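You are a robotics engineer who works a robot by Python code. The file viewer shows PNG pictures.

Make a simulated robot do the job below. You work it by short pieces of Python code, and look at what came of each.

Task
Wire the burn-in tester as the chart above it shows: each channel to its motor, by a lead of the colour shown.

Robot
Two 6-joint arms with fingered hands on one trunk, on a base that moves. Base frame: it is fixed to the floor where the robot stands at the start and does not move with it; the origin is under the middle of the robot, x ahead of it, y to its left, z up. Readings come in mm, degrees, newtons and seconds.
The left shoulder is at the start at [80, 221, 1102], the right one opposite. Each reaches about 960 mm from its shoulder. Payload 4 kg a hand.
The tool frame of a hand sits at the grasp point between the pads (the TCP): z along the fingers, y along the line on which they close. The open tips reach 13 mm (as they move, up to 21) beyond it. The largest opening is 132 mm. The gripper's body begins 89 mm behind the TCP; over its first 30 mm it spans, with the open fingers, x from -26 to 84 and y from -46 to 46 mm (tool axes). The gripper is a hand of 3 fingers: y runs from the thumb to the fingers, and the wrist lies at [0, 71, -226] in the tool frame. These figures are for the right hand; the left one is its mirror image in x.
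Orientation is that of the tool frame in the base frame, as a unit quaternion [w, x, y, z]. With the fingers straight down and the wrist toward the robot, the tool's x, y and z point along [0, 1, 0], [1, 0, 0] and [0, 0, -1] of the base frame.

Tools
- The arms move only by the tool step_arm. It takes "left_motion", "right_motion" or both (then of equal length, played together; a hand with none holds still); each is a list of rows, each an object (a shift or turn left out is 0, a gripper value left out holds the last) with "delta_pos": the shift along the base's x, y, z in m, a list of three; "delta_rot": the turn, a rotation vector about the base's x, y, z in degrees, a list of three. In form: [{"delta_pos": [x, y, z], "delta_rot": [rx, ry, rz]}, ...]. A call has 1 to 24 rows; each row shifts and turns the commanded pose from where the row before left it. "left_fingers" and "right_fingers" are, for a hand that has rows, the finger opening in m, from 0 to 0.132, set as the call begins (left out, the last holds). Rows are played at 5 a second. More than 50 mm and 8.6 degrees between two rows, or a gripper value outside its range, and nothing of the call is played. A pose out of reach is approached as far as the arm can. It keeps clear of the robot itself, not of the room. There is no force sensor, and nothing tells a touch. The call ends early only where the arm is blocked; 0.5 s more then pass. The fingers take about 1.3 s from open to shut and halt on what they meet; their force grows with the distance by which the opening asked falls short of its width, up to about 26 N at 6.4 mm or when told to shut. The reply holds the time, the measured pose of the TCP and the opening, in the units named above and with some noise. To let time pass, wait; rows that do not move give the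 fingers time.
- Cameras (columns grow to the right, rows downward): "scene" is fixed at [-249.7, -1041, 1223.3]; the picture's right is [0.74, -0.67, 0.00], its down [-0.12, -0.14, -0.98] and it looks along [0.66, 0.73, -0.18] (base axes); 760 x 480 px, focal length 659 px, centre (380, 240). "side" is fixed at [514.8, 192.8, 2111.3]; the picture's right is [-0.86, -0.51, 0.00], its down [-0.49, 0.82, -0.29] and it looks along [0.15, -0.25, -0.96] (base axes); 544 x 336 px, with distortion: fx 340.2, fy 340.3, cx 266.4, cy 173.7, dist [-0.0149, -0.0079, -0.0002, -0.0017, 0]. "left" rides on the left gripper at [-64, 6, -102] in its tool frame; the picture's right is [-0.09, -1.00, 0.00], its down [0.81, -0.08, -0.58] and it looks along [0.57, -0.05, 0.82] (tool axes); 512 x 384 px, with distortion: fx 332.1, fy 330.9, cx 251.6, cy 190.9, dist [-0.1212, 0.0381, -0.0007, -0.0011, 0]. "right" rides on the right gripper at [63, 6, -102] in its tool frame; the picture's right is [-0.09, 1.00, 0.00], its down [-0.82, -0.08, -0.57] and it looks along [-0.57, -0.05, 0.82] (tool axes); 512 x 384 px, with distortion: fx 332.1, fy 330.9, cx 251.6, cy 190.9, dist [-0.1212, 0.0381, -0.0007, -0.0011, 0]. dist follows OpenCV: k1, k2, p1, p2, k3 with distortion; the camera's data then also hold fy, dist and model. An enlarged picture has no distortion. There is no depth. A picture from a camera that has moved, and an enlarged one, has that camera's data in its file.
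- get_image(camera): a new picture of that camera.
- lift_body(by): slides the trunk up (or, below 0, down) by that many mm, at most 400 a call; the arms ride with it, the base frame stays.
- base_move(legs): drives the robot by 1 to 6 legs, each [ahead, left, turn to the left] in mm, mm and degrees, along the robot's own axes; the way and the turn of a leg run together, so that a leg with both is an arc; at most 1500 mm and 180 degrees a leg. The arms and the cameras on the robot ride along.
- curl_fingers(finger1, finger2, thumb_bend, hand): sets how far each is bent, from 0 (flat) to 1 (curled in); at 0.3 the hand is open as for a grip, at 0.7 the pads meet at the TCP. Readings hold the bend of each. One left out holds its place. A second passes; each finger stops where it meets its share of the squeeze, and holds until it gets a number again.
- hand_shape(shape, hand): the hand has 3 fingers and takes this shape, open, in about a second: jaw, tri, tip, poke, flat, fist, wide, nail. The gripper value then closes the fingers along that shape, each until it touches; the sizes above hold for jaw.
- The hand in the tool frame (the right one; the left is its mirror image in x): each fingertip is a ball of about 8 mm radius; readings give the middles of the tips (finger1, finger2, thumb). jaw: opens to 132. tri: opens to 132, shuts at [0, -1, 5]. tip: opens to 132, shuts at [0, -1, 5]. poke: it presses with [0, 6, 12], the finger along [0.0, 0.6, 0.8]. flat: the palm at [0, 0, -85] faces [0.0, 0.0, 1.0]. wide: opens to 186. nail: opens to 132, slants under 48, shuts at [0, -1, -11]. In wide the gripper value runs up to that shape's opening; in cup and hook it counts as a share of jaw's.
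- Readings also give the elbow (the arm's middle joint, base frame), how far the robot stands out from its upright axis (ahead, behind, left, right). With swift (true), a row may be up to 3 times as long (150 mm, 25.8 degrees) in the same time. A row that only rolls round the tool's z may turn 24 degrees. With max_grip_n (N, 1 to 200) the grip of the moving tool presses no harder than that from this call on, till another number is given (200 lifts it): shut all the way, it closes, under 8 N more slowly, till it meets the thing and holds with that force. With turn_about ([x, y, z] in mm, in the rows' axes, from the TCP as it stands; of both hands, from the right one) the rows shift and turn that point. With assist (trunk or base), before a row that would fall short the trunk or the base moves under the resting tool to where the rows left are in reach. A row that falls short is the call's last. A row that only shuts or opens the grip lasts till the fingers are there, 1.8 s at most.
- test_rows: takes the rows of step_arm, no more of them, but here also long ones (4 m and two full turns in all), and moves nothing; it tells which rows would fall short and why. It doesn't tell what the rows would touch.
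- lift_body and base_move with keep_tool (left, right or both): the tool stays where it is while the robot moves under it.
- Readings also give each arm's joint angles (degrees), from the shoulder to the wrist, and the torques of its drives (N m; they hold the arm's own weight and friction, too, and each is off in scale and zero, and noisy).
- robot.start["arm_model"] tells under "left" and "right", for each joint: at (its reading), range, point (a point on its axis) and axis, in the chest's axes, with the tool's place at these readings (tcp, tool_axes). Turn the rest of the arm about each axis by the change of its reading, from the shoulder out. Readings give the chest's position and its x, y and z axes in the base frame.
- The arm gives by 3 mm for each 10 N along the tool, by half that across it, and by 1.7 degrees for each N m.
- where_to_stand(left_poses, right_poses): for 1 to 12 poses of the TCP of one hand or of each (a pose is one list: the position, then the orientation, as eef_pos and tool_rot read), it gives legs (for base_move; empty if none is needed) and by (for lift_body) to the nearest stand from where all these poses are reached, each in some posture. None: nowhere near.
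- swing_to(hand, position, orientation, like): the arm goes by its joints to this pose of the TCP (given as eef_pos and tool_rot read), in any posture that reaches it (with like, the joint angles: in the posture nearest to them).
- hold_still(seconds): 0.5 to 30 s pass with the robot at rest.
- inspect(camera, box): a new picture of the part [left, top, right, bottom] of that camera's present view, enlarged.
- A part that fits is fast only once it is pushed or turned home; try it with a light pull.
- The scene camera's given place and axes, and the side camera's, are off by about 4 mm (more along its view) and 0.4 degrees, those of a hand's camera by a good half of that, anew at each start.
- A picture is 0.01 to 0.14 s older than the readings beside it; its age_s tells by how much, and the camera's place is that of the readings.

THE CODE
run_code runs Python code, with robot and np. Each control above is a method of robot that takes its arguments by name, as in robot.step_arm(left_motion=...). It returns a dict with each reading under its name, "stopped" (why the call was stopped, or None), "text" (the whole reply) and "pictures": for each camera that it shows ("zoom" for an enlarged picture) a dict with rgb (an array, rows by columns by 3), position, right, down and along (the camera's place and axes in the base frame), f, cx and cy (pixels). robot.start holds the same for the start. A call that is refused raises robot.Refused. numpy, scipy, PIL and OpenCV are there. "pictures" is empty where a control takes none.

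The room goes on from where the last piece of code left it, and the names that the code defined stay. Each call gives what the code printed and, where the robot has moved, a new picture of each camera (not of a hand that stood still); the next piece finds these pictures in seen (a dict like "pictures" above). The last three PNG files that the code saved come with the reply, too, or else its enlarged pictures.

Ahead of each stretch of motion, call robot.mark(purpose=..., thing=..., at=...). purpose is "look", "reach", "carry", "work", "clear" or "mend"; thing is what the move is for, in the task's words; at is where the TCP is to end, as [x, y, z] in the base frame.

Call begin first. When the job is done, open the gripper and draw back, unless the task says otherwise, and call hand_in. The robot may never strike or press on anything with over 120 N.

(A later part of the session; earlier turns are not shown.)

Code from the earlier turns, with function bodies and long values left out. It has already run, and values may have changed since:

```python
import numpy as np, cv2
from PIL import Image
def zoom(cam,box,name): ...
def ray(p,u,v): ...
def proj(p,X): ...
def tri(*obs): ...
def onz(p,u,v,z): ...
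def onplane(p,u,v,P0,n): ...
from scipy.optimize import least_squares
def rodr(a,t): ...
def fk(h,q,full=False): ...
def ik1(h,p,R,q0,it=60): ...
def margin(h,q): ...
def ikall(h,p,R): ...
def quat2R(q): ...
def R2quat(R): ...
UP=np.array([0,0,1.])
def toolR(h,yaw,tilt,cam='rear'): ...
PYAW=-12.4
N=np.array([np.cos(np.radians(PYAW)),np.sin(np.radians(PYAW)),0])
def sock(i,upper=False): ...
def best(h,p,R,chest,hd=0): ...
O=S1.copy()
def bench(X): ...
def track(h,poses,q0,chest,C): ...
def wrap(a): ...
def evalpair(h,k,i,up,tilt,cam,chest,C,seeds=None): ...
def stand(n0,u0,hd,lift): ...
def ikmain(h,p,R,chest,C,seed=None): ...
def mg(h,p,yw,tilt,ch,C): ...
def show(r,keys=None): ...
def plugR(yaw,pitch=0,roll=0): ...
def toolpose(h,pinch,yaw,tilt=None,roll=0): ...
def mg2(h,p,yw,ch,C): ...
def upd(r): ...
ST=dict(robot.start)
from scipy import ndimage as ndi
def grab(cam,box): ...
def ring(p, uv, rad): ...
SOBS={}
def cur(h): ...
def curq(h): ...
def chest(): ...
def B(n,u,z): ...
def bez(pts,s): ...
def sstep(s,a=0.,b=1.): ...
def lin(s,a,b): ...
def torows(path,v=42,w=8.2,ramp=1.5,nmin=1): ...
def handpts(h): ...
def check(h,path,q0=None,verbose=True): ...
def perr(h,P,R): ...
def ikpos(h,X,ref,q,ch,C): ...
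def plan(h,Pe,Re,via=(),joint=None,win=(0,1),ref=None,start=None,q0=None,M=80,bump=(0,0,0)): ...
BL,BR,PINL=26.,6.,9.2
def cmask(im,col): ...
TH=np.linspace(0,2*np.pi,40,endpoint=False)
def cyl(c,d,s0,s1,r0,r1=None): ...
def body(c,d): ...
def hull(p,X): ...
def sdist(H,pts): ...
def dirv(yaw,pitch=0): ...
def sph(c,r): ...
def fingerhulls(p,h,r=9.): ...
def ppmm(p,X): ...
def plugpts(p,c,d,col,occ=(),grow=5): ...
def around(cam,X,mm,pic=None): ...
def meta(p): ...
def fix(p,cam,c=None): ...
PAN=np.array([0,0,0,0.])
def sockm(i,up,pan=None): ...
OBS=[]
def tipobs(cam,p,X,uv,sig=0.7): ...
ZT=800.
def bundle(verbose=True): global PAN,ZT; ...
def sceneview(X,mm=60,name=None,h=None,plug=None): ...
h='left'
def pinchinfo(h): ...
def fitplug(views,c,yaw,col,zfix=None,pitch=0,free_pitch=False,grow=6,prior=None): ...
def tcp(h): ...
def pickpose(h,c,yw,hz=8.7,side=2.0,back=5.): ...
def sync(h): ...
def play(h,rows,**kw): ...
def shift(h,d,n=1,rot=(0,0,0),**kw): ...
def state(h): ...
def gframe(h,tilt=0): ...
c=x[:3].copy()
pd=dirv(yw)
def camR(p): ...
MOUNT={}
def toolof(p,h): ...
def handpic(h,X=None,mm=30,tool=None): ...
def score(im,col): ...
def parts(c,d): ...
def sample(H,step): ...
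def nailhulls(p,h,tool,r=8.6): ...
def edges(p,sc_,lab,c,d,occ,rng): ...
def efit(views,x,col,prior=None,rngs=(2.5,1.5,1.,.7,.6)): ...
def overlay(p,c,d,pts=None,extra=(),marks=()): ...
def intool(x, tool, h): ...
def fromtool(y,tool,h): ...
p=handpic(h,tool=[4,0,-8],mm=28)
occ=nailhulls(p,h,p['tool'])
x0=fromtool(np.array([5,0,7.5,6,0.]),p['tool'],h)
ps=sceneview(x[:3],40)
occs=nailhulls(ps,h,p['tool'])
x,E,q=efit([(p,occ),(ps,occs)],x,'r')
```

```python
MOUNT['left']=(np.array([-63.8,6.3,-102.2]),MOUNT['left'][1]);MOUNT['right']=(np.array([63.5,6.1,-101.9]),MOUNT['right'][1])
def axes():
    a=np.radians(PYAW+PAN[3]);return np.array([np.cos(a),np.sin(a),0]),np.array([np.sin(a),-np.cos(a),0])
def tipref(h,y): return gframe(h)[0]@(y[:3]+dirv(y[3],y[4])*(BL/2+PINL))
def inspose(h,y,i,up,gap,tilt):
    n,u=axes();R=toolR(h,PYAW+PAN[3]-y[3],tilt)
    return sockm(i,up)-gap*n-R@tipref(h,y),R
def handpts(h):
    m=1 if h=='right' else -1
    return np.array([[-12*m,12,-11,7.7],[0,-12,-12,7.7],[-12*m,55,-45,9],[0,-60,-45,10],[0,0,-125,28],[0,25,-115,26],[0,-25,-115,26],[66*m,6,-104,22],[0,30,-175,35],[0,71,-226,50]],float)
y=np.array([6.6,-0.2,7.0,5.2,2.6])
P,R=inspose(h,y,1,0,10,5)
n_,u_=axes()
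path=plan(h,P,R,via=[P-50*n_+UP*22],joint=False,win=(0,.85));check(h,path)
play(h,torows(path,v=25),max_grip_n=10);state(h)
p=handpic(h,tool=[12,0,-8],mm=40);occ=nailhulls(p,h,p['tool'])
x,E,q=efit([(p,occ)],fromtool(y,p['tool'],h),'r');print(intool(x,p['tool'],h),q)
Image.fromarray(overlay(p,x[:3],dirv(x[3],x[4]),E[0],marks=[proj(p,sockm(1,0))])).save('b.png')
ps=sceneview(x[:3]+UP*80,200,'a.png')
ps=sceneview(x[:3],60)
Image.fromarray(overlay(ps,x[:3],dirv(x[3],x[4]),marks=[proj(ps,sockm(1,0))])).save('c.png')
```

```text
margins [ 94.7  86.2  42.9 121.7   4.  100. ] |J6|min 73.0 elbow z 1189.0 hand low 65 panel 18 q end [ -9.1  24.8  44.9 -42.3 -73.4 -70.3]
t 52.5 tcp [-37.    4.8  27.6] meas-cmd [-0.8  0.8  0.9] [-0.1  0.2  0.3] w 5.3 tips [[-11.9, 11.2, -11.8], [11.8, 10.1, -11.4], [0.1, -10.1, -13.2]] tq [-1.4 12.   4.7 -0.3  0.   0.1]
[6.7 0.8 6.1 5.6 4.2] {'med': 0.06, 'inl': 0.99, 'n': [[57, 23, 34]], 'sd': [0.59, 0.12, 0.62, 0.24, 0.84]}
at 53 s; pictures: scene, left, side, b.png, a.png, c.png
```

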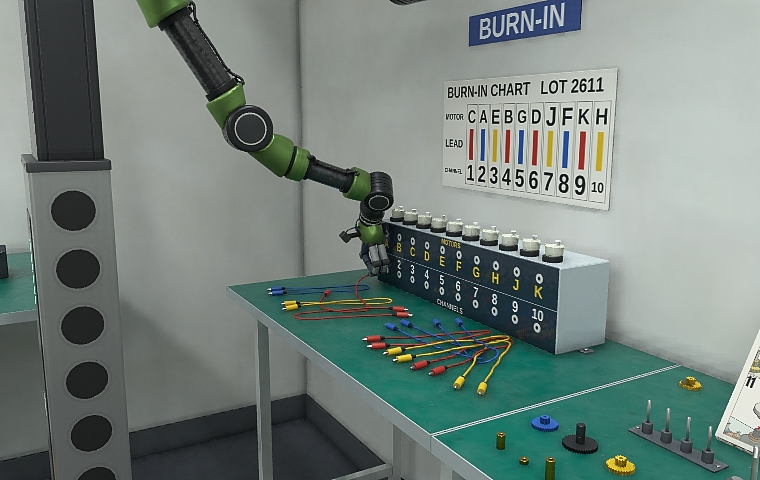

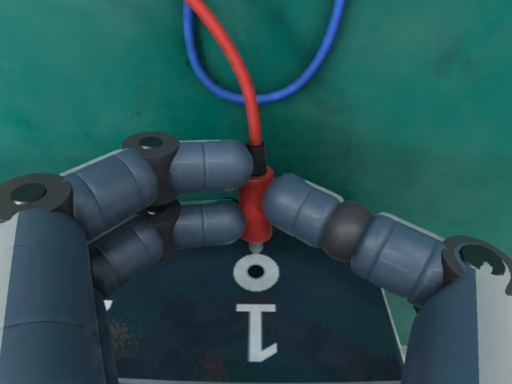

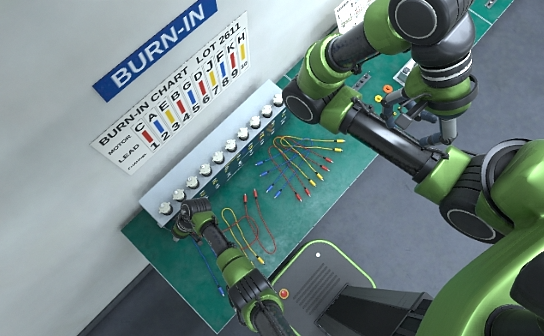

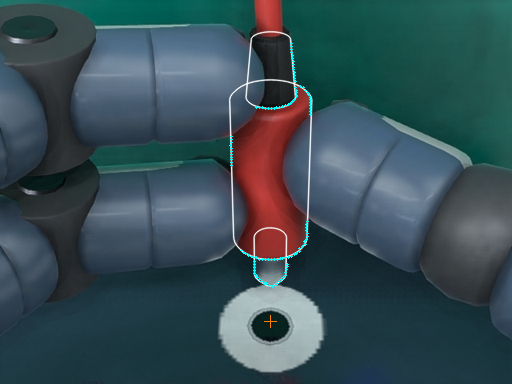

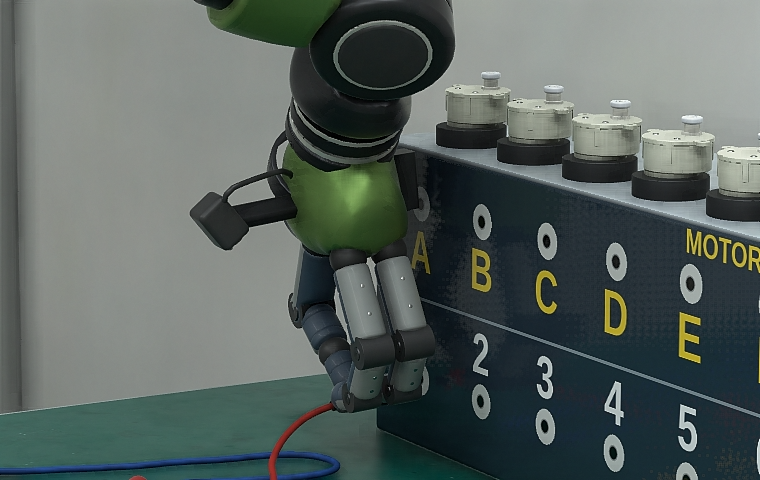

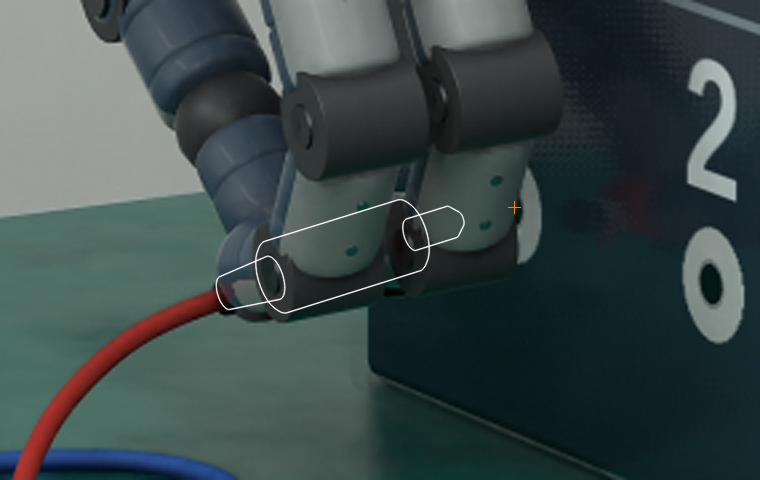

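```python
def hole(p,X,rng=5.):
    # dark hole within the white ring, near the projection of X
    g=cv2.GaussianBlur(p['rgb'].min(2).astype(np.float32),(0,0),0.8);k=ppmm(p,X);n,u=axes()
    def circ(Y,r): return proj(p,Y+r*(np.cos(TH)[:,None]*u+np.sin(TH)[:,None]*UP))
    def val(uv): return ndi.map_coordinates(g,[uv[:,1]-.5,uv[:,0]-.5],order=1,mode='nearest')
    bestv=None
    for a in np.arange(-rng,rng+.01,.5):
        for b in np.arange(-rng,rng+.01,.5):
            Y=X+a*u+b*UP;v=val(circ(Y,5.)).mean()+val(circ(Y,7.5)).mean()-2*val(circ(Y,2.)).mean()
            if bestv is None or v>bestv[0]:bestv=(v,Y)
    Y=bestv[1];rr=np.arange(1.5,5.5,.05)
    for it in range(2):
        prof=np.array([val(circ(Y,r)) for r in rr]);lo=np.median(prof[0]);hi=np.median(prof[-1]);th=lo+0.3*(hi-lo)
        ok=(prof[-1]>lo+0.75*(hi-lo))&(prof[0]<th);re=rr[(prof>th).argmax(0)]
        s=least_squares(lambda w:(w[0]+w[1]*np.cos(TH)+w[2]*np.sin(TH)-re)[ok],[3,0,0],loss='cauchy',f_scale=.15).x
        Y=Y+s[1]*u+s[2]*UP
    return proj(p,Y),round(float(s[0]),2),int(ok.sum())
def addsock(p,h,i,up,sig=0.6):
    uv,rad,n=hole(p,sockm(i,up));print('hole',i,up,'r',rad,'pts',n)
    if n>18 and 2.6<rad<3.6: OBS.append((h,p['raw'],uv,('s',i,up),sig))
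    return uv
uv=addsock(p,h,1,0)
bundle()
def refix(p,h):
    q=fix(p['raw'],h);q.update(rgb=p['rgb'],tool=p['tool'],raw=p['raw']);return q
p=refix(p,h)
x,E,q=efit([(p,occ)],x,'r',rngs=(1.5,1,.7,.6));print(intool(x,p['tool'],h),q)
n_,u_=axes();S=sockm(1,0);o,d=ray(p,*uv);Sh=o+d*((S-o)@d)
tip=x[:3]+dirv(x[3],x[4])*(BL/2+PINL)
print('socket',S,'on ray',Sh,'tip-socket n,u,z',(tip-Sh)@np.array([n_,u_,UP]).T,'yaw',x[3]-PYAW-PAN[3],'pitch',x[4])
```

```text
hole 1 0 r 3.2 pts 40
scene [ 1.   -2.07 -4.56  0.03  0.17 -0.02]
left [-1.14 -2.19  3.09  0.07  0.03  0.02]
right [ 0.56  0.9   2.   -0.05  0.03 -0.08]
pan [ 1.65  3.87  2.1  -0.04] +- [0.59 0.76 0.53 0.1 ] ZT 800.62 +- 0.66
[('l', 'x', (-0.1, -0.4)), ('l', 'x', (-0.3, 0.7)), ('s', 'x', (-0.1, 1.1)), ('s', 'x', (-0.5, -0.7)), ('s', 'x', (-0.5, -0.0)), ('s', 'x', (0.3, 0.7)), ('s', 'x', (0.3, -0.8)), ('r', 'x', (-0.3, -1.1)), ('r', 'x', (-0.5, 0.3)), ('r', 'x', (0.8, 0.9)), ('l', 'p', (-0.0, -0.0)), ('l', 'p', (0.0, 0.0)), ('s', 'p', (-0.0, 0.0)), ('s', 'p', (0.0, -0.0)), ('l', 's', (0.1, 0.0)), ('l', 's', (0.1, -0.4))]
[6.8 0.7 5.7 5.6 4.4] {'med': 0.06, 'inl': 0.97, 'n': [[57, 24, 35]], 'sd': [0.58, 0.12, 0.62, 0.23, 0.83]}
socket [886.  180.6 839.1] on ray [886.2 180.5 839.4] tip-socket n,u,z [-10.7   0.2  -1.4] yaw 0.4487189093453784 pitch 9.296652431477797
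at 53 s; pictures: none, as the robot has not moved
```

```python
for mm in (60,40,90):
    ps=sceneview(sockm(2,0),mm)
    uv2,rad,n=hole(ps,sockm(2,0));b=ring(ps,proj(ps,sockm(2,0)),9*ppmm(ps,sockm(2,0)))
    print(mm,ps['f'],ps['cx'],ps['cy'],'pred',proj(ps,sockm(2,0)),'hole',uv2,rad,n,'ring',b[1],ppmm(ps,sockm(2,0)),ps['position'],ps['along'].round(4).tolist())
m,uvo=SOBS[2,0];print(proj(fix(m,'scene'),sockm(2,0)),uvo,m['position'],m['along'].tolist())
ps=sceneview(x[:3],40)
Image.fromarray(overlay(ps,x[:3],dirv(x[3],x[4]),marks=[proj(ps,sockm(1,0))])).save('c.png')
```

```text
60 10480.4 35.9 -289.3 pred [340.9 256.7] hole [338.4 256.3] 3.18 40 ring [340.9 257.2] 6.307504884899398 [ -251.7 -1044.7  1226.2] [0.6615, 0.7276, -0.1818]
40 10550.3 33.6 -293.6 pred [340.6 256. ] hole [338.3 255.3] 3.18 40 ring [340.9 256.2] 6.349573373836315 [ -251.7 -1044.7  1226.2] [0.6615, 0.7276, -0.1818]
90 6999.2 150.7 -113.5 pred [354.4 251.1] hole [352.5 251. ] 3.17 40 ring [354.3 251.6] 4.212385804968118 [ -251.7 -1044.7  1226.2] [0.6615, 0.7276, -0.1818]
[372.4 368.6] [372.5 368.7] [ -249.7 -1041.   1223.3] [0.6592, 0.7296, -0.1822]
at 53 s; pictures: c.png
```

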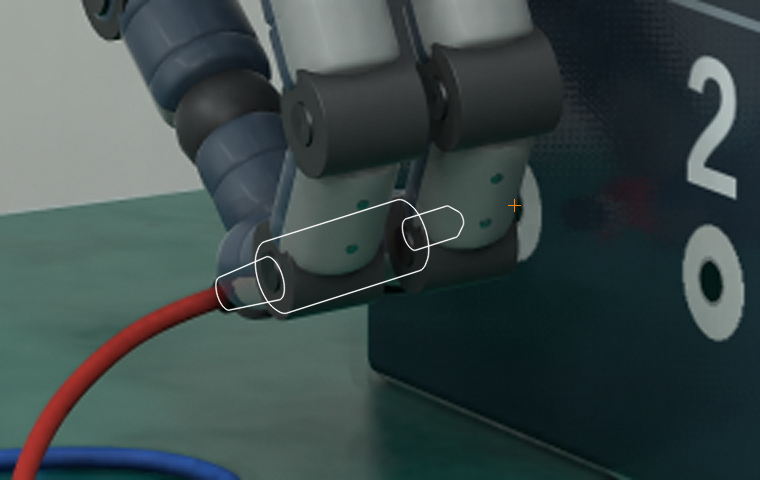

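```python
def measure(h,y,i,up,col,name='b.png',prior=True,sock_ray=False):
    p=handpic(h,tool=[-12 if h=='right' else 12,0,-8],mm=36);occ=nailhulls(p,h,p['tool'])
    pr=(lambda x:[(intool(x,p['tool'],h)[2]-6.5)/0.8]) if prior else None
    x,E,q=efit([(p,occ)],fromtool(y,p['tool'],h),col,prior=pr);y2=intool(x,p['tool'],h)
    n_,u_=axes();S=sockm(i,up)
    if sock_ray:
        uv=addsock(p,h,i,up);o,d=ray(p,*uv);S=o+d*((S-o)@d)
    tip=x[:3]+dirv(x[3],x[4])*(BL/2+PINL);e=(tip-S)@np.array([n_,u_,UP]).T
    print('in hand',y2,q,'\n tip-socket',e,'yaw %.1f pitch %.1f'%(wrap(x[3]-PYAW-PAN[3]),x[4]))
    if name: Image.fromarray(np.vstack([overlay(p,x[:3],dirv(x[3],x[4]),E[0],marks=[proj(p,sockm(i,up))])])).save(name)
    return y2,e,p,x
robot.mark(purpose='work',thing='red plug into channel 1',at=(cur(h)[0]+20*n_).round().tolist())
play(h,[{'delta_pos':list((5*n_+1.8*UP-0.2*u_)/1000)},{'delta_pos':list(4*n_/1000)},{'delta_pos':list(3*n_/1000)}]);state(h)
y,e,p,x=measure(h,np.array([6.7,.7,6,5.6,4.2]),1,0,'r')
Image.fromarray(p['rgb']).save('a.png')
```

```text
t 53.7 tcp [-26.    3.5  28.9] meas-cmd [-1.7 -0.4  0.4] [-0.1  0.1  0.3] w 2.7 tips [[-12.6, 7.7, -13.0], [11.8, 10.1, -11.4], [-0.2, -8.8, -11.5]] tq [-0.6 14.2  4.4 -0.5  0.2  0.2]
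in hand [ 3.5  0.9  5.9  1.9 18.6] {'med': 0.07, 'inl': 0.84, 'n': [[42, 34, 21]], 'sd': [0.68, 0.14, 0.63, 0.28, 1.33]} 
 tip-socket [-3.2  0.5  7. ] yaw -3.1 pitch 23.6
at 54 s; pictures: scene, left, side, b.png, a.png
```

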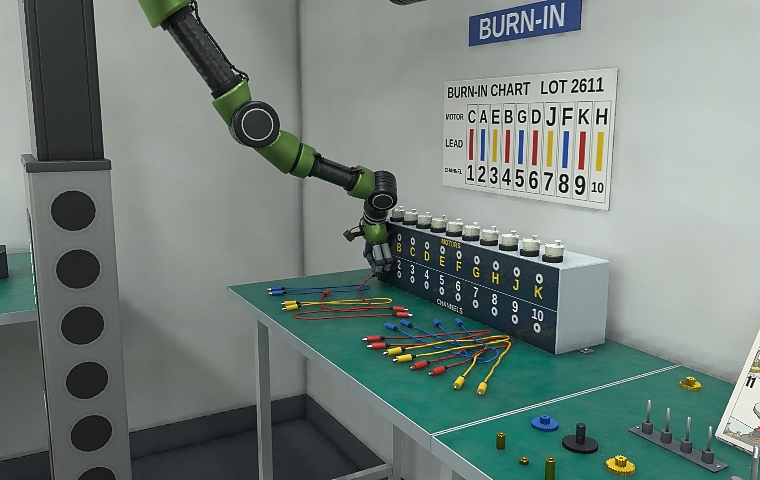

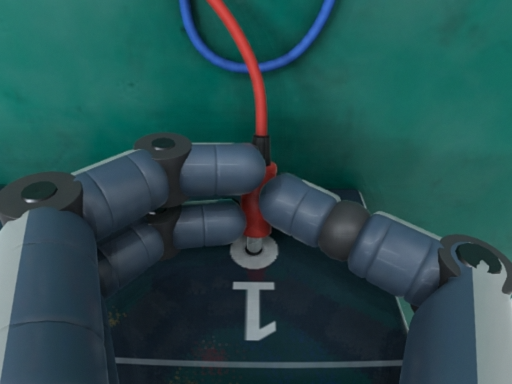

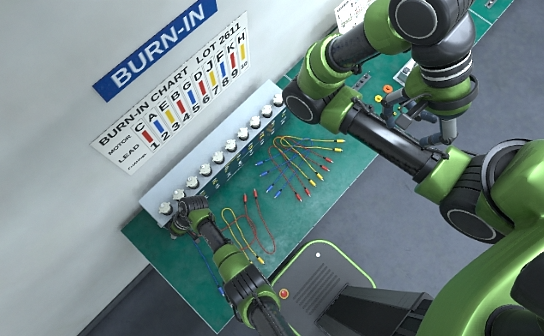

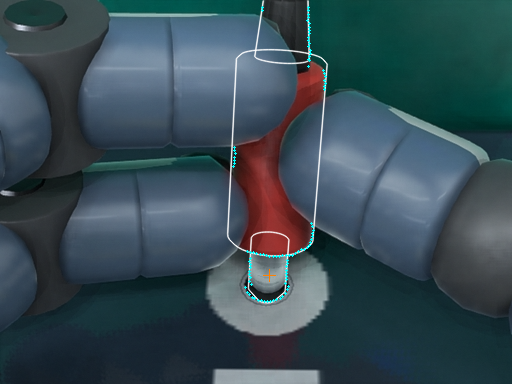

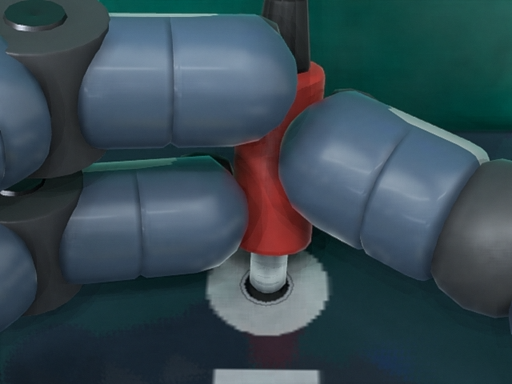

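```python
ps=sceneview(x[:3],40,'c.png')
p=handpic(h,tool=[4,0,-8],mm=36);Image.fromarray(p['rgb']).save('a.png')
p2=handpic(h,X=sockm(1,0),mm=16);Image.fromarray(p2['rgb']).save('b.png')
print(bench(p['tool'][0]))
```

```text
[-24.8   3.9  33. ]
at 54 s; pictures: c.png, a.png, b.png
```

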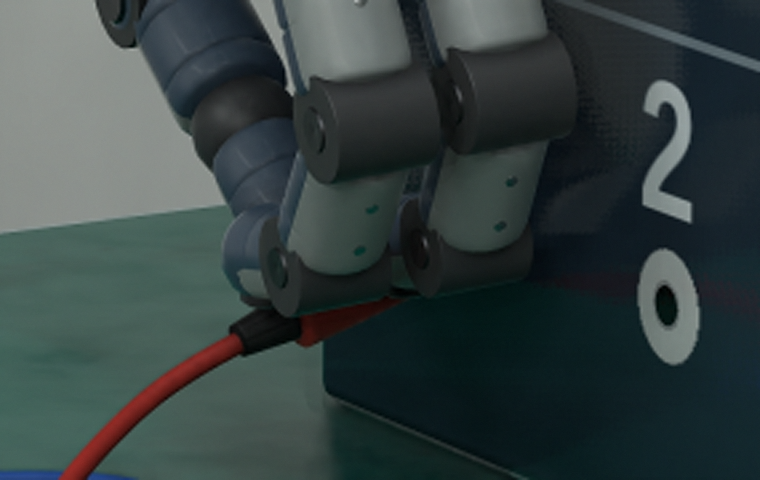

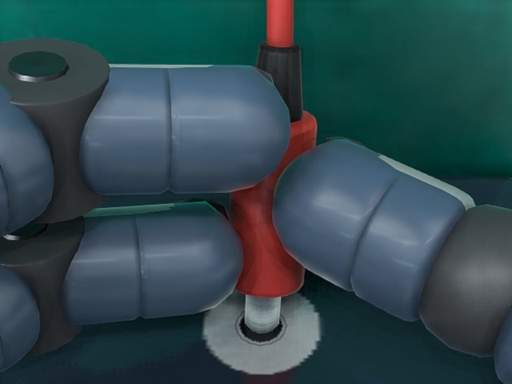

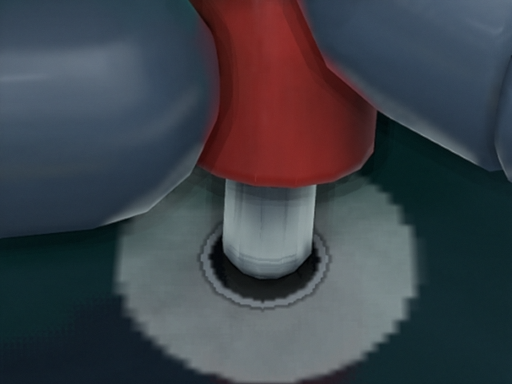

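```python
occ=nailhulls(p,h,p['tool'],8.3)
occs=[np.array([[215,150],[560,150],[560,275],[400,297],[300,318],[268,312],[222,285]],float)]
a=ray(ps,237,342);tail,_=tri((ps,237,342),(p,280,48));print('tail',bench(tail),_)
bb,_=tri((ps,300,325),(p,279,112));print('boot base',bench(bb),_)
x0=np.r_[tail+dirv(PYAW-3,18)*22,PYAW-3,18]
x,E,q=efit([(p,occ),(ps,occs)],x0,'r');print(intool(x,p['tool'],h),q)
tip=x[:3]+dirv(x[3],x[4])*(BL/2+PINL);print('tip-socket',(tip-sockm(1,0))@np.array([n_,u_,UP]).T,x[3]-PYAW,x[4])
Image.fromarray(overlay(p,x[:3],dirv(x[3],x[4]),E[0],marks=[proj(p,sockm(1,0))])).save('b.png')
Image.fromarray(overlay(ps,x[:3],dirv(x[3],x[4]),E[1],marks=[proj(ps,sockm(1,0))])).save('c.png')
```

```text
tail [-39.6   1.9  27.2] [0.7, 0.7]
boot base [-28.8   2.   28.4] [0.0, 0.0]
[ 7.8  1.5  1.4  1.8 14.2] {'med': 0.08, 'inl': 0.95, 'n': [[51, 31, 29], [37, 0, 23]], 'sd': [0.12, 0.05, 0.06, 0.23, 0.51]}
tip-socket [2.  0.4 1.2] -3.271640692343798 19.189535786652705
at 54 s; pictures: b.png, c.png
```

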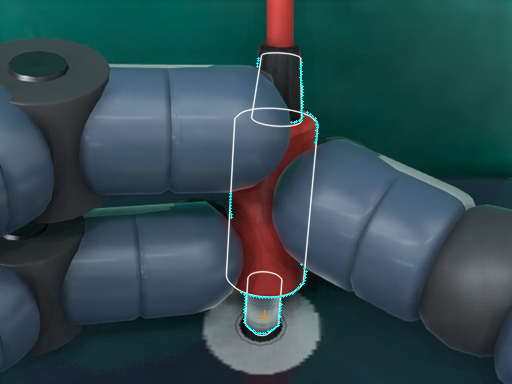

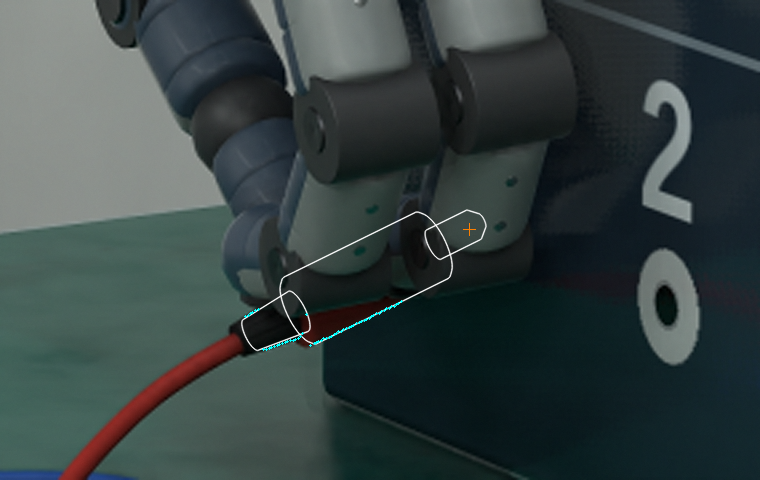

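```python
def peek(h,X,names=('a.png','c.png'),mm=30):
    p=handpic(h,X=X,mm=mm);Image.fromarray(p['rgb']).save(names[0]);print('tool by camera',bench(p['tool'][0])-np.array([0,0,ZT-O[2]]))
    ps=sceneview(X-15*N,40,names[1]);return p,ps
shift(h,3*n_-0.3*UP,2);state(h)
p,ps=peek(h,sockm(1,0)-12*n_)
```

```text
t 54.8 tcp [-21.5   4.7  29. ] meas-cmd [-0.2  0.9  0.8] [ 0.  -0.   0.2] w 0.4 tips [[-12.5, 3.7, -13.4], [11.8, 10.1, -11.4], [-0.1, -8.3, -11.8]] tq [ 0.1 14.5  5.  -0.6  0.3  0.3]
tool by camera [-22.3   4.1  29.6]
at 55 s; pictures: scene, side, a.png, c.png
```

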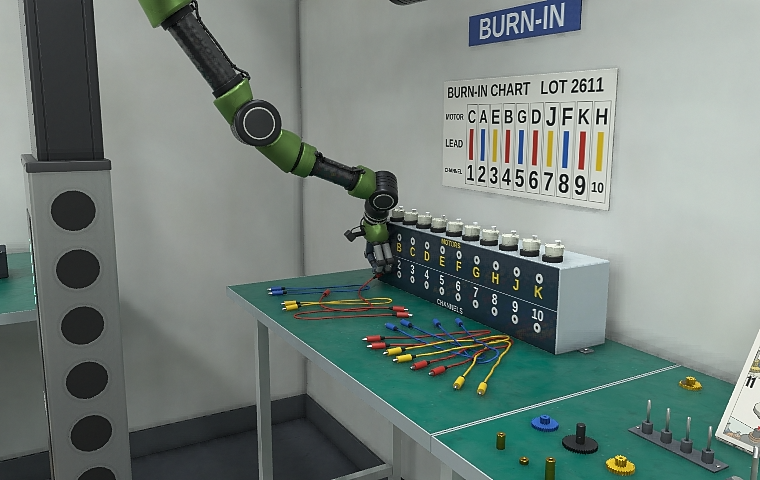

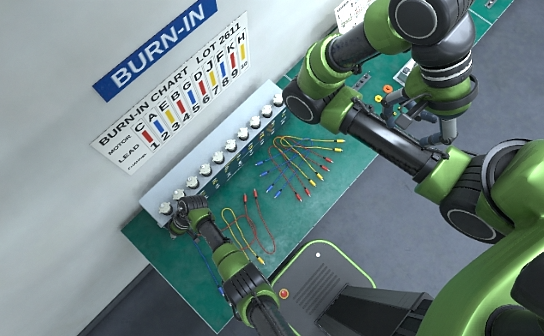

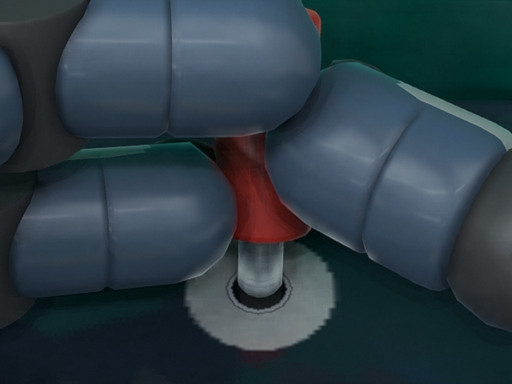

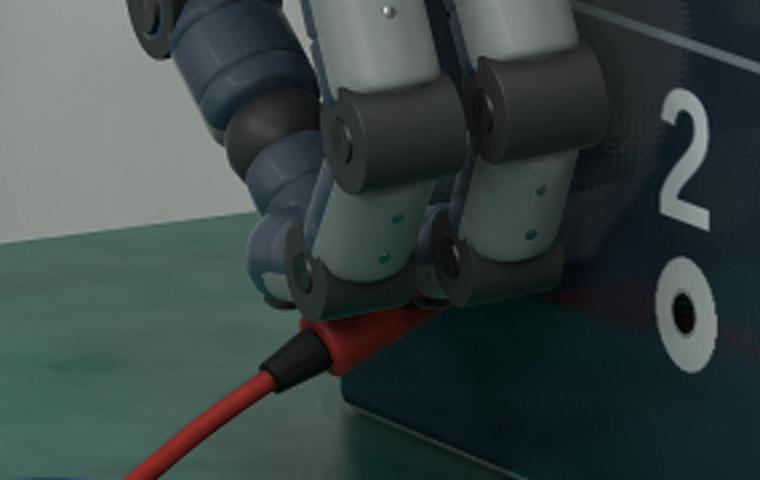

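```python
Rv=toolR(h,PYAW+10,0);Pv=B(-115,55,0);Pv[2]=ZT+4.5
robot.mark(purpose='mend',thing='grip on the red plug',at=Pv.round().tolist())
Pc,Rc=cur(h)
path=plan(h,Pv,Rv,via=[Pc-45*n_,Pv+UP*14],joint=False,win=(0.3,1));check(h,path)
sync(h);play(h,torows(path,v=20));state(h)
ps=sceneview(Pv+UP*5,40,'c.png')
p=handpic(h,tool=[4,0,-8],mm=36);Image.fromarray(p['rgb']).save('a.png')
```

```text
margins [ 90.8  84.3  41.9 121.8  26.5 101.9] |J6|min 71.0 elbow z 1188.0 hand low 42 panel 3 q end [-16.2  20.9  46.9 -35.1 -88.5 -56.2]
t 57.1 tcp [-114.4   54.4    5.8] meas-cmd [ 0.6 -0.6  1.3] [ 0.1  0.1 -0. ] w 0.2 tips [[-12.5, 3.7, -13.4], [12.5, 4.1, -13.1], [-0.2, -4.0, -13.6]] tq [-1.5 11.5  4.2 -0.1 -0.3  0.1]
at 57 s; pictures: scene, left, side, c.png, a.png
```

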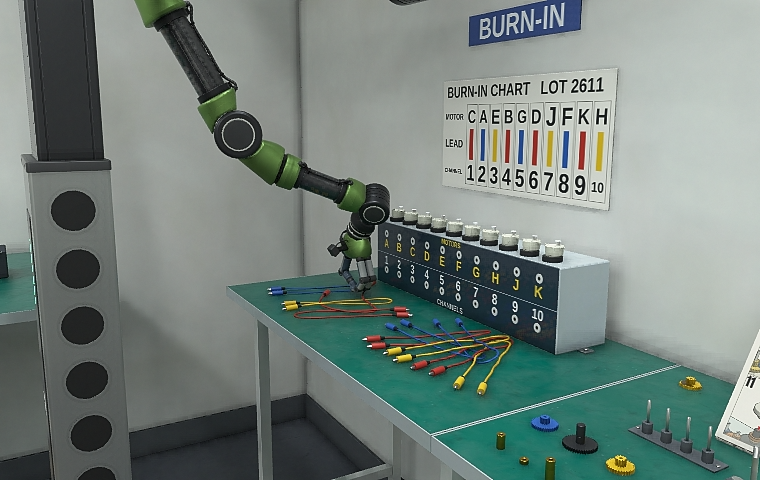

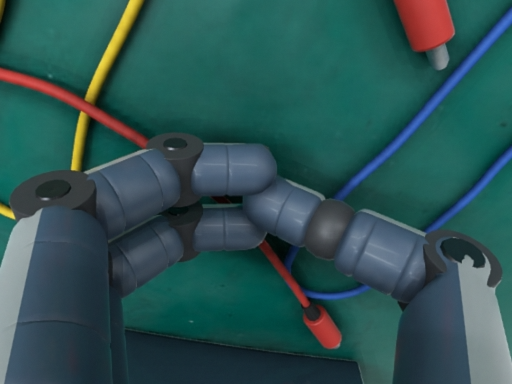

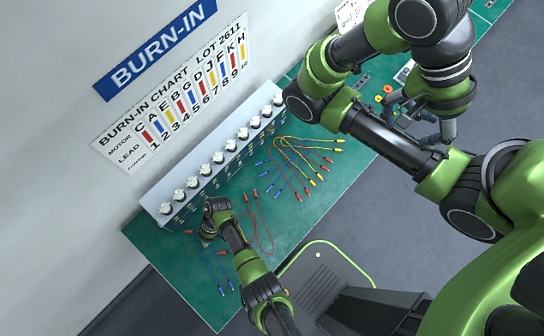

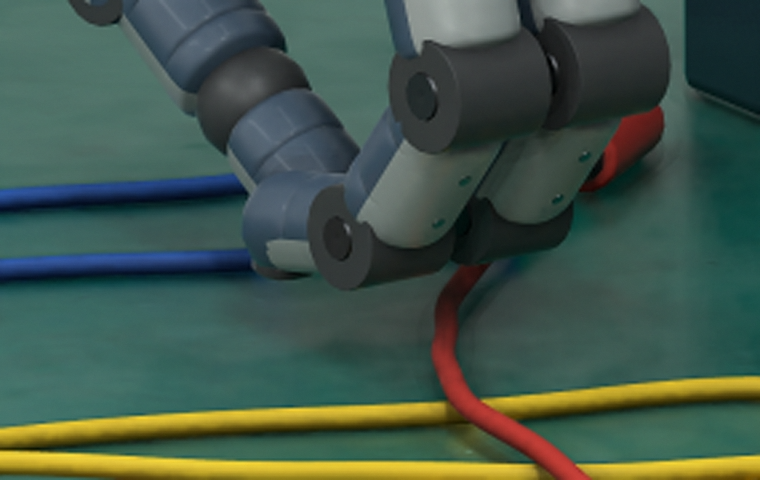

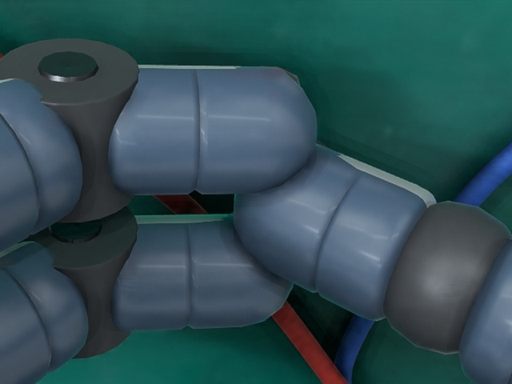

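```python
def findplug(h,uv,uv_tail,col,name='b.png',pic=None):
    m=fix(robot.get_image(camera=h)['pictures'][h],h) if pic is None else pic
    c=onz(m,*uv,ZT+6);t=onz(m,*uv_tail,ZT+6);d=c-t
    return c,np.degrees(np.arctan2(d[1],d[0]))
def lying(h,c,yw,col,name='b.png',mm=34,occl=True):
    p=handpic(h,X=c,mm=mm);occ=nailhulls(p,h,p['tool']) if occl else []
    x,PT,q0=fitplug([(p,occ)],c,yw,col,zfix=ZT+6)
    x,E,q=efit([(p,occ)],x,col,prior=lambda x:[(x[2]-ZT-6)/0.15,x[4]/0.5],rngs=(1.5,1,.6))
    print('plug',bench(x[:3]),'yaw',round(wrap(x[3]-PYAW),1),q)
    if name: Image.fromarray(overlay(p,x[:3],dirv(x[3],x[4]),E[0])).save(name)
    return x[:3].copy(),x[3],p
c,yw=findplug(h,(324,328),(309,308),'r');c,yw,p=lying(h,c,yw,'r')
for dy in (0,-8):
    R=toolR(h,yw+dy,0);P=c-8*dirv(yw);P[2]=ZT+3.5
    hp=handpts(h);print(dy,[(round(bench(P+R@q[:3])[0]+q[3]-PAN[0])) for q in hp])
ps=sceneview(c,60,'c.png',None,(c,dirv(yw)))
```

```text
plug [-36.   -4.1   8.7] yaw 43.4 {'med': 0.05, 'inl': 1.0, 'n': [[131, 11, 49]], 'sd': [0.24, 0.09, 0.14, 0.2, 0.25]}
0 [-19, -44, 12, -75, -15, 0, -35, -65, 12, 55]
-8 [-19, -43, 7, -68, -15, -3, -32, -72, 9, 48]
at 57 s; pictures: b.png, c.png
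```

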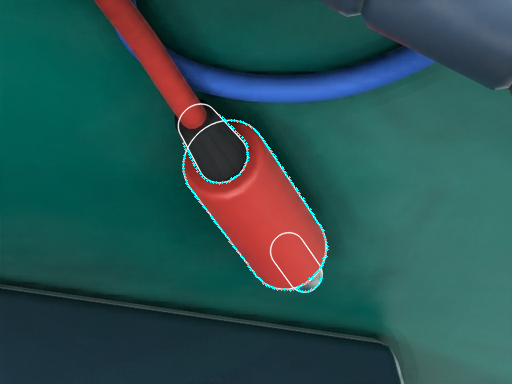

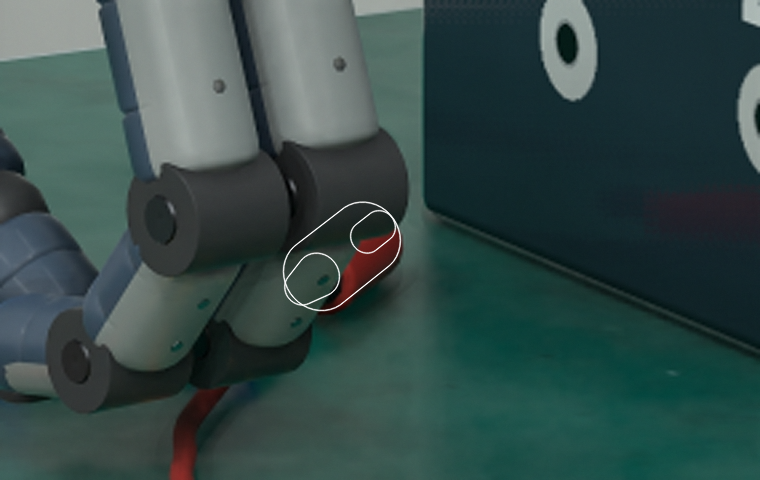

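```python
hy=PYAW+10
R=toolR(h,hy,4);P=c-6*dirv(hy)-plugR(hy)[:,1]*3;P[2]=ZT+1.6
hp=handpts(h);print([(round(bench(P+R@q[:3])[0]+q[3]-PAN[0])) for q in hp])
Pc,Rc=cur(h);sync(h)
path=plan(h,P,R,via=[Pc+UP*40,P+UP*50-10*N,P+UP*35],joint=False,win=(0.1,.8));check(h,path)
play(h,torows(path,v=16,nmin=9),left_fingers=0.040);state(h)
ps=sceneview(c,40,'c.png',h,(c,dirv(yw)))
p=handpic(h,tool=[4,0,-8],mm=44);Image.fromarray(overlay(p,c,dirv(yw))).save('a.png');print(bench(p['tool'][0])-UP*(ZT-O[2]))
```

```text
[-22, -38, -16, -47, -24, -21, -29, -92, -15, 4]
IK track fails
t 59.9 tcp [-41.4   0.6   1.6] meas-cmd [-0.   0.8 -0. ] [-0.2 -0.2 -0. ] w 39.7 tips [[-11.7, 28.3, -10.5], [11.7, 27.9, -11.2], [1.0, -29.3, -11.5]] tq [-1.1 14.8  3.2 -0.1 -0.2 -0.1]
[-41.5  -0.3   2.1]
at 60 s; pictures: scene, left, side, c.png, a.png
```

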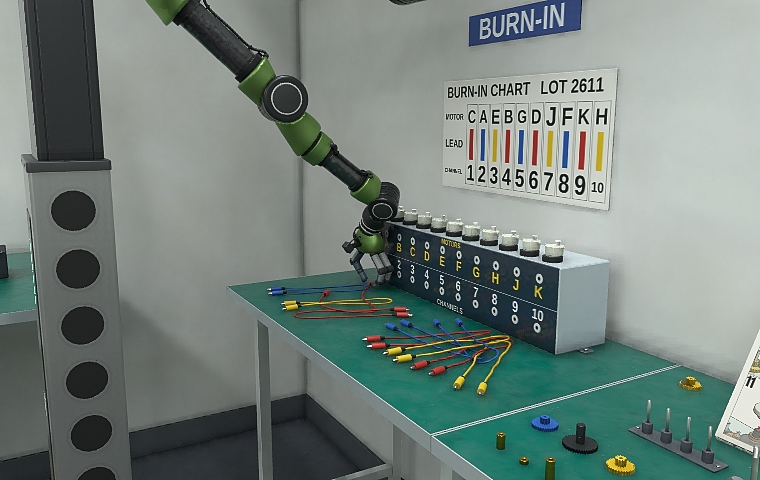

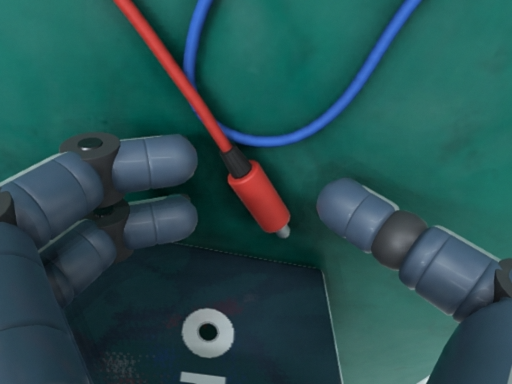

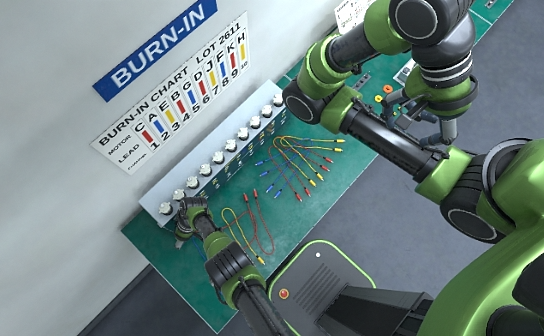

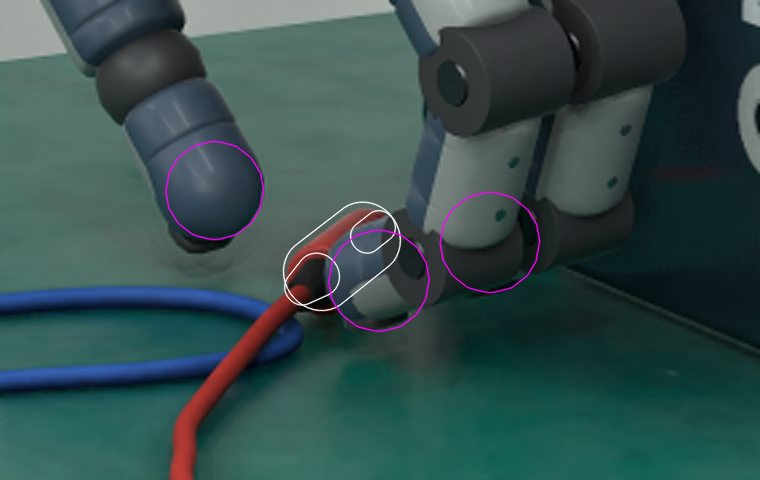

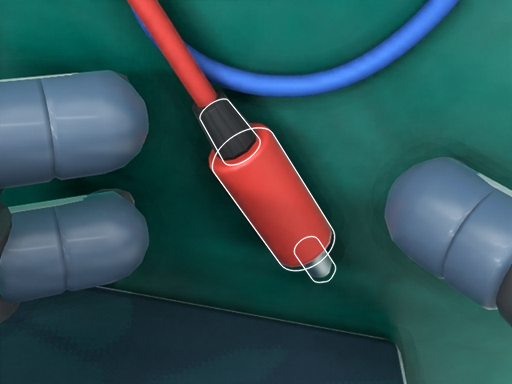

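```python
shift(h,[0,0,0],1,left_fingers=0.0,max_grip_n=5);state(h);print(ST['chest position'],ST['left_joint angles'])
ps=sceneview(c,40,'c.png')
def inhand(h,y,col,name='b.png',zs=1.0,z0=None):
    p=handpic(h,tool=[-7 if h=='right' else 7,0,-6],mm=32);occ=nailhulls(p,h,p['tool'],8.3);z0=y[2] if z0 is None else z0
    x,E,q=efit([(p,occ)],fromtool(np.array(y,float),p['tool'],h),col,prior=lambda x:[(intool(x,p['tool'],h)[2]-z0)/zs]);y2=intool(x,p['tool'],h)
    print('in hand',y2,q,'world',bench(x[:3])-UP*(ZT-O[2]),'pitch',x[4].round(1))
    if name: Image.fromarray(np.hstack([p['rgb'][:,70:-70],overlay(p,x[:3],dirv(x[3],x[4]),E[0])[:,70:-70]])).save(name)
    return y2,x,p
y,x,p=inhand(h,[6,0,4.3,8,-4],'r')
```

```text
t 61.9 tcp [-41.4   0.6   1.6] meas-cmd [-0.   0.8 -0. ] [-0.2 -0.1  0.1] w 5.2 tips [[-11.8, 12.3, -10.3], [12.1, 10.2, -10.9], [-0.3, -10.0, -13.1]] tq [-1.3 14.5  3.3 -0.2 -0.1  0. ]
[221.7, 112.9, 1534.2] [-8.7, 39.7, 0.0, 12.5, -41.8, -69.6, -48.3]
in hand [ 9.4  3.6  2.4 16.  -3.4] {'med': 0.09, 'inl': 0.87, 'n': [[83, 19, 43]], 'sd': [0.5, 0.07, 0.54, 0.27, 0.6]} world [-33.1  -5.4   5.1] pitch 0.4
at 62 s; pictures: scene, left, side, c.png, b.png
```

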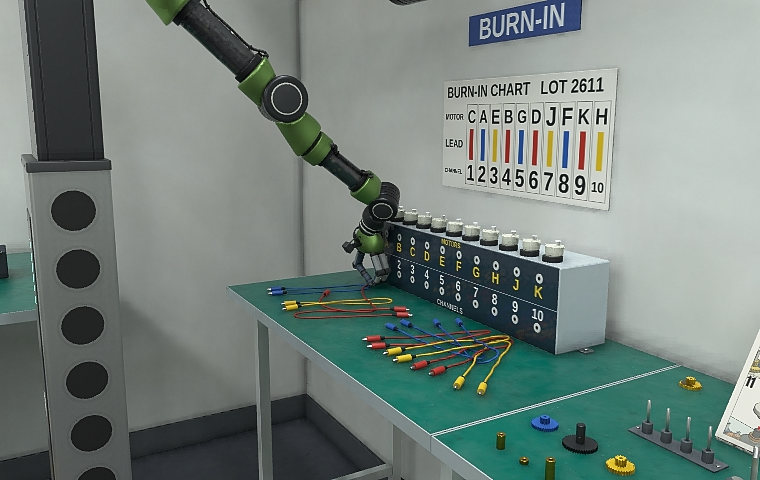

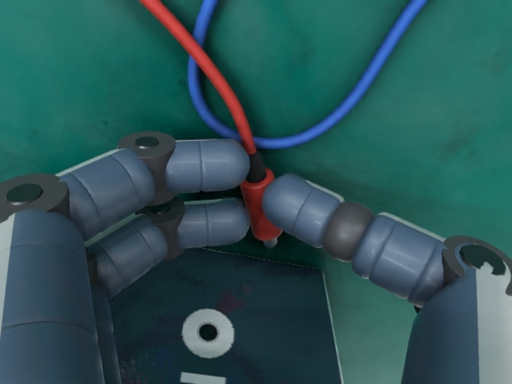

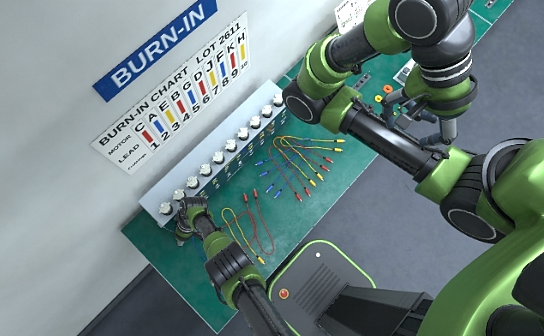

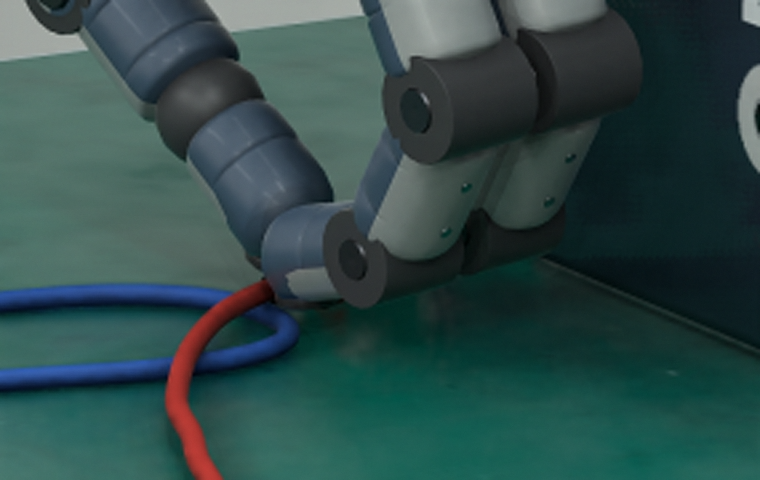

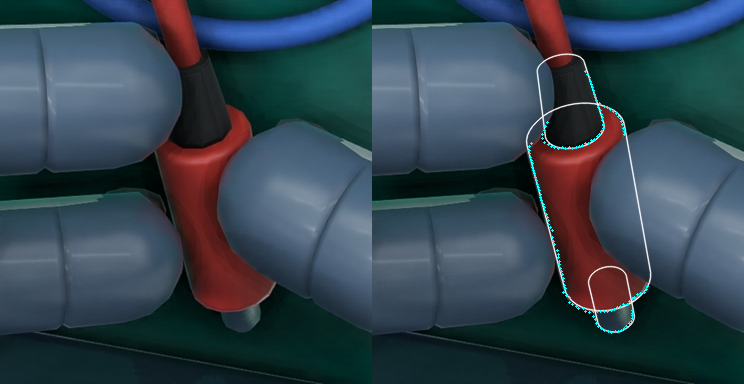

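```python
shift(h,[0,0,0],2,left_fingers=0.0,max_grip_n=200);state(h)
y,x,p=inhand(h,y,'r',z0=3.5)
robot.mark(purpose='carry',thing='red lead, plug for channel 1',at=(sockm(1,0)-40*n_).round().tolist())
play(h,[{'delta_pos':list(np.array(d)/1000)} for d in (6*UP,8*UP-2*n_,9*UP-3*n_,8*UP-2*n_)]);state(h)
y,x,p=inhand(h,y,'r','a.png',z0=3.5)
ps=sceneview(x[:3],40,'c.png')
```

```text
t 63.1 tcp [-41.6   0.5   1.3] meas-cmd [-0.2  0.7 -0.3] [-0.2 -0.1  0.1] w 0.0 tips [[-12.0, 3.3, -15.8], [12.4, 2.0, -13.4], [0.0, -0.2, -17.7]] tq [-1.5 14.6  3.3 -0.2 -0.2  0.1]
Traceback (most recent call last):
  File "code52", line 6, in inhand
    x,E,q=efit([(p,occ)],fromtool(np.array(y,float),p['tool'],h),col,prior=lambda x:[(intool(x,p['tool'],h)[2]-z0)/zs]);y2=intool(x,p['tool'],h)
          ~~~~^^^^^^^^^^^^^^^^^^^^^^^^^^^^^^^^^^^^^^^^^^^^^^^^^^^^^^^^^^^^^^^^^^^^^^^^^^^^^^^^^^^^^^^^^^^^^^^^^^^^^^^^^
  File "code41", line 62, in efit
    so=least_squares(res2,x,x_scale=[1,1,1,3,3],max_nfev=25);x=so.x
  File "code41", line 60, in res2
    r=res(x);s=rng*.25;r=np.sign(r)*np.sqrt(np.log1p((r/s)**2))*s/0.3
  File "code41", line 58, in res
    return np.concatenate(r)
           ~~~~~~~~~~~~~~^^^
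ValueError: need at least one array to concatenate
at 63 s; pictures: scene, left, side, 185_zoom.png
```

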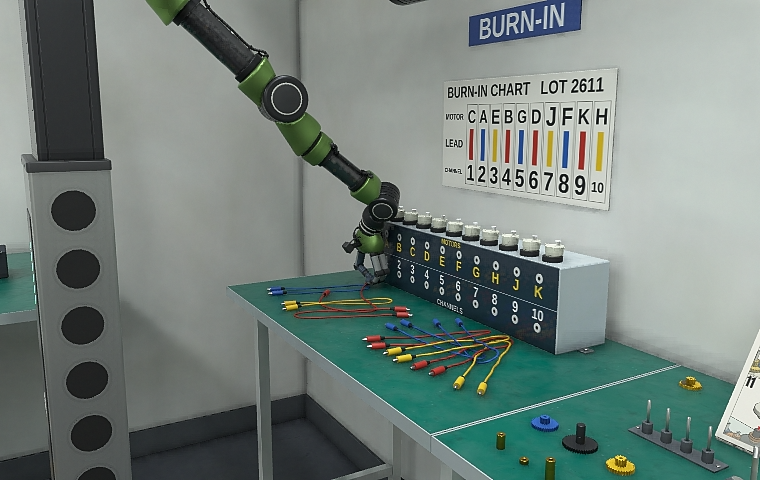

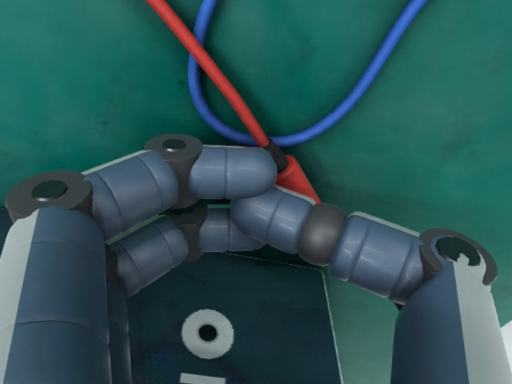

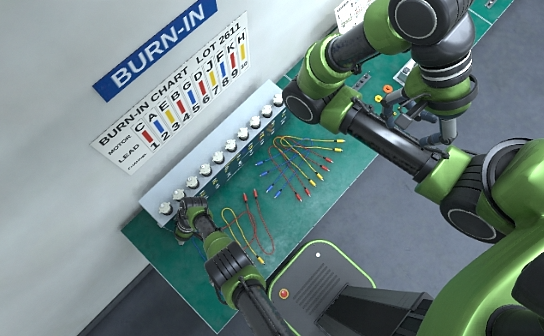

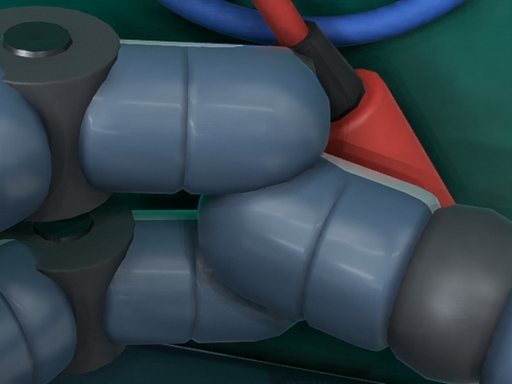

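```python
Pc,Rc=cur(h);sync(h)
R=toolR(h,PYAW+15,6);P=Pc-14*n_-8*u_;P[2]=ZT+38
robot.mark(purpose='mend',thing='grip on the red plug',at=P.round().tolist())
path=plan(h,P,R,via=[Pc+UP*25],joint=False,win=(0.2,1))
play(h,torows(path,v=16));
upd(robot.hand_shape(shape='jaw',hand=h))
shift(h,[0,0,0],1,left_fingers=0.038,max_grip_n=6);state(h)
m=fix(robot.get_image(camera=h)['pictures'][h],h);print(proj(m,c))
```

```text
t 68.2 tcp [-58.3  -8.3  40.2] meas-cmd [-2.8 -0.8  2.2] [-0.2  0.1 -0.3] w 38.5 tips [[-11.9, 26.4, 5.2], [11.1, 27.5, 4.8], [0.0, -26.7, 3.7]] tq [-1.2 11.8  4.5 -0.2 -0.   0. ]
[230.9 166.8]
at 68 s; pictures: scene, left, side
```

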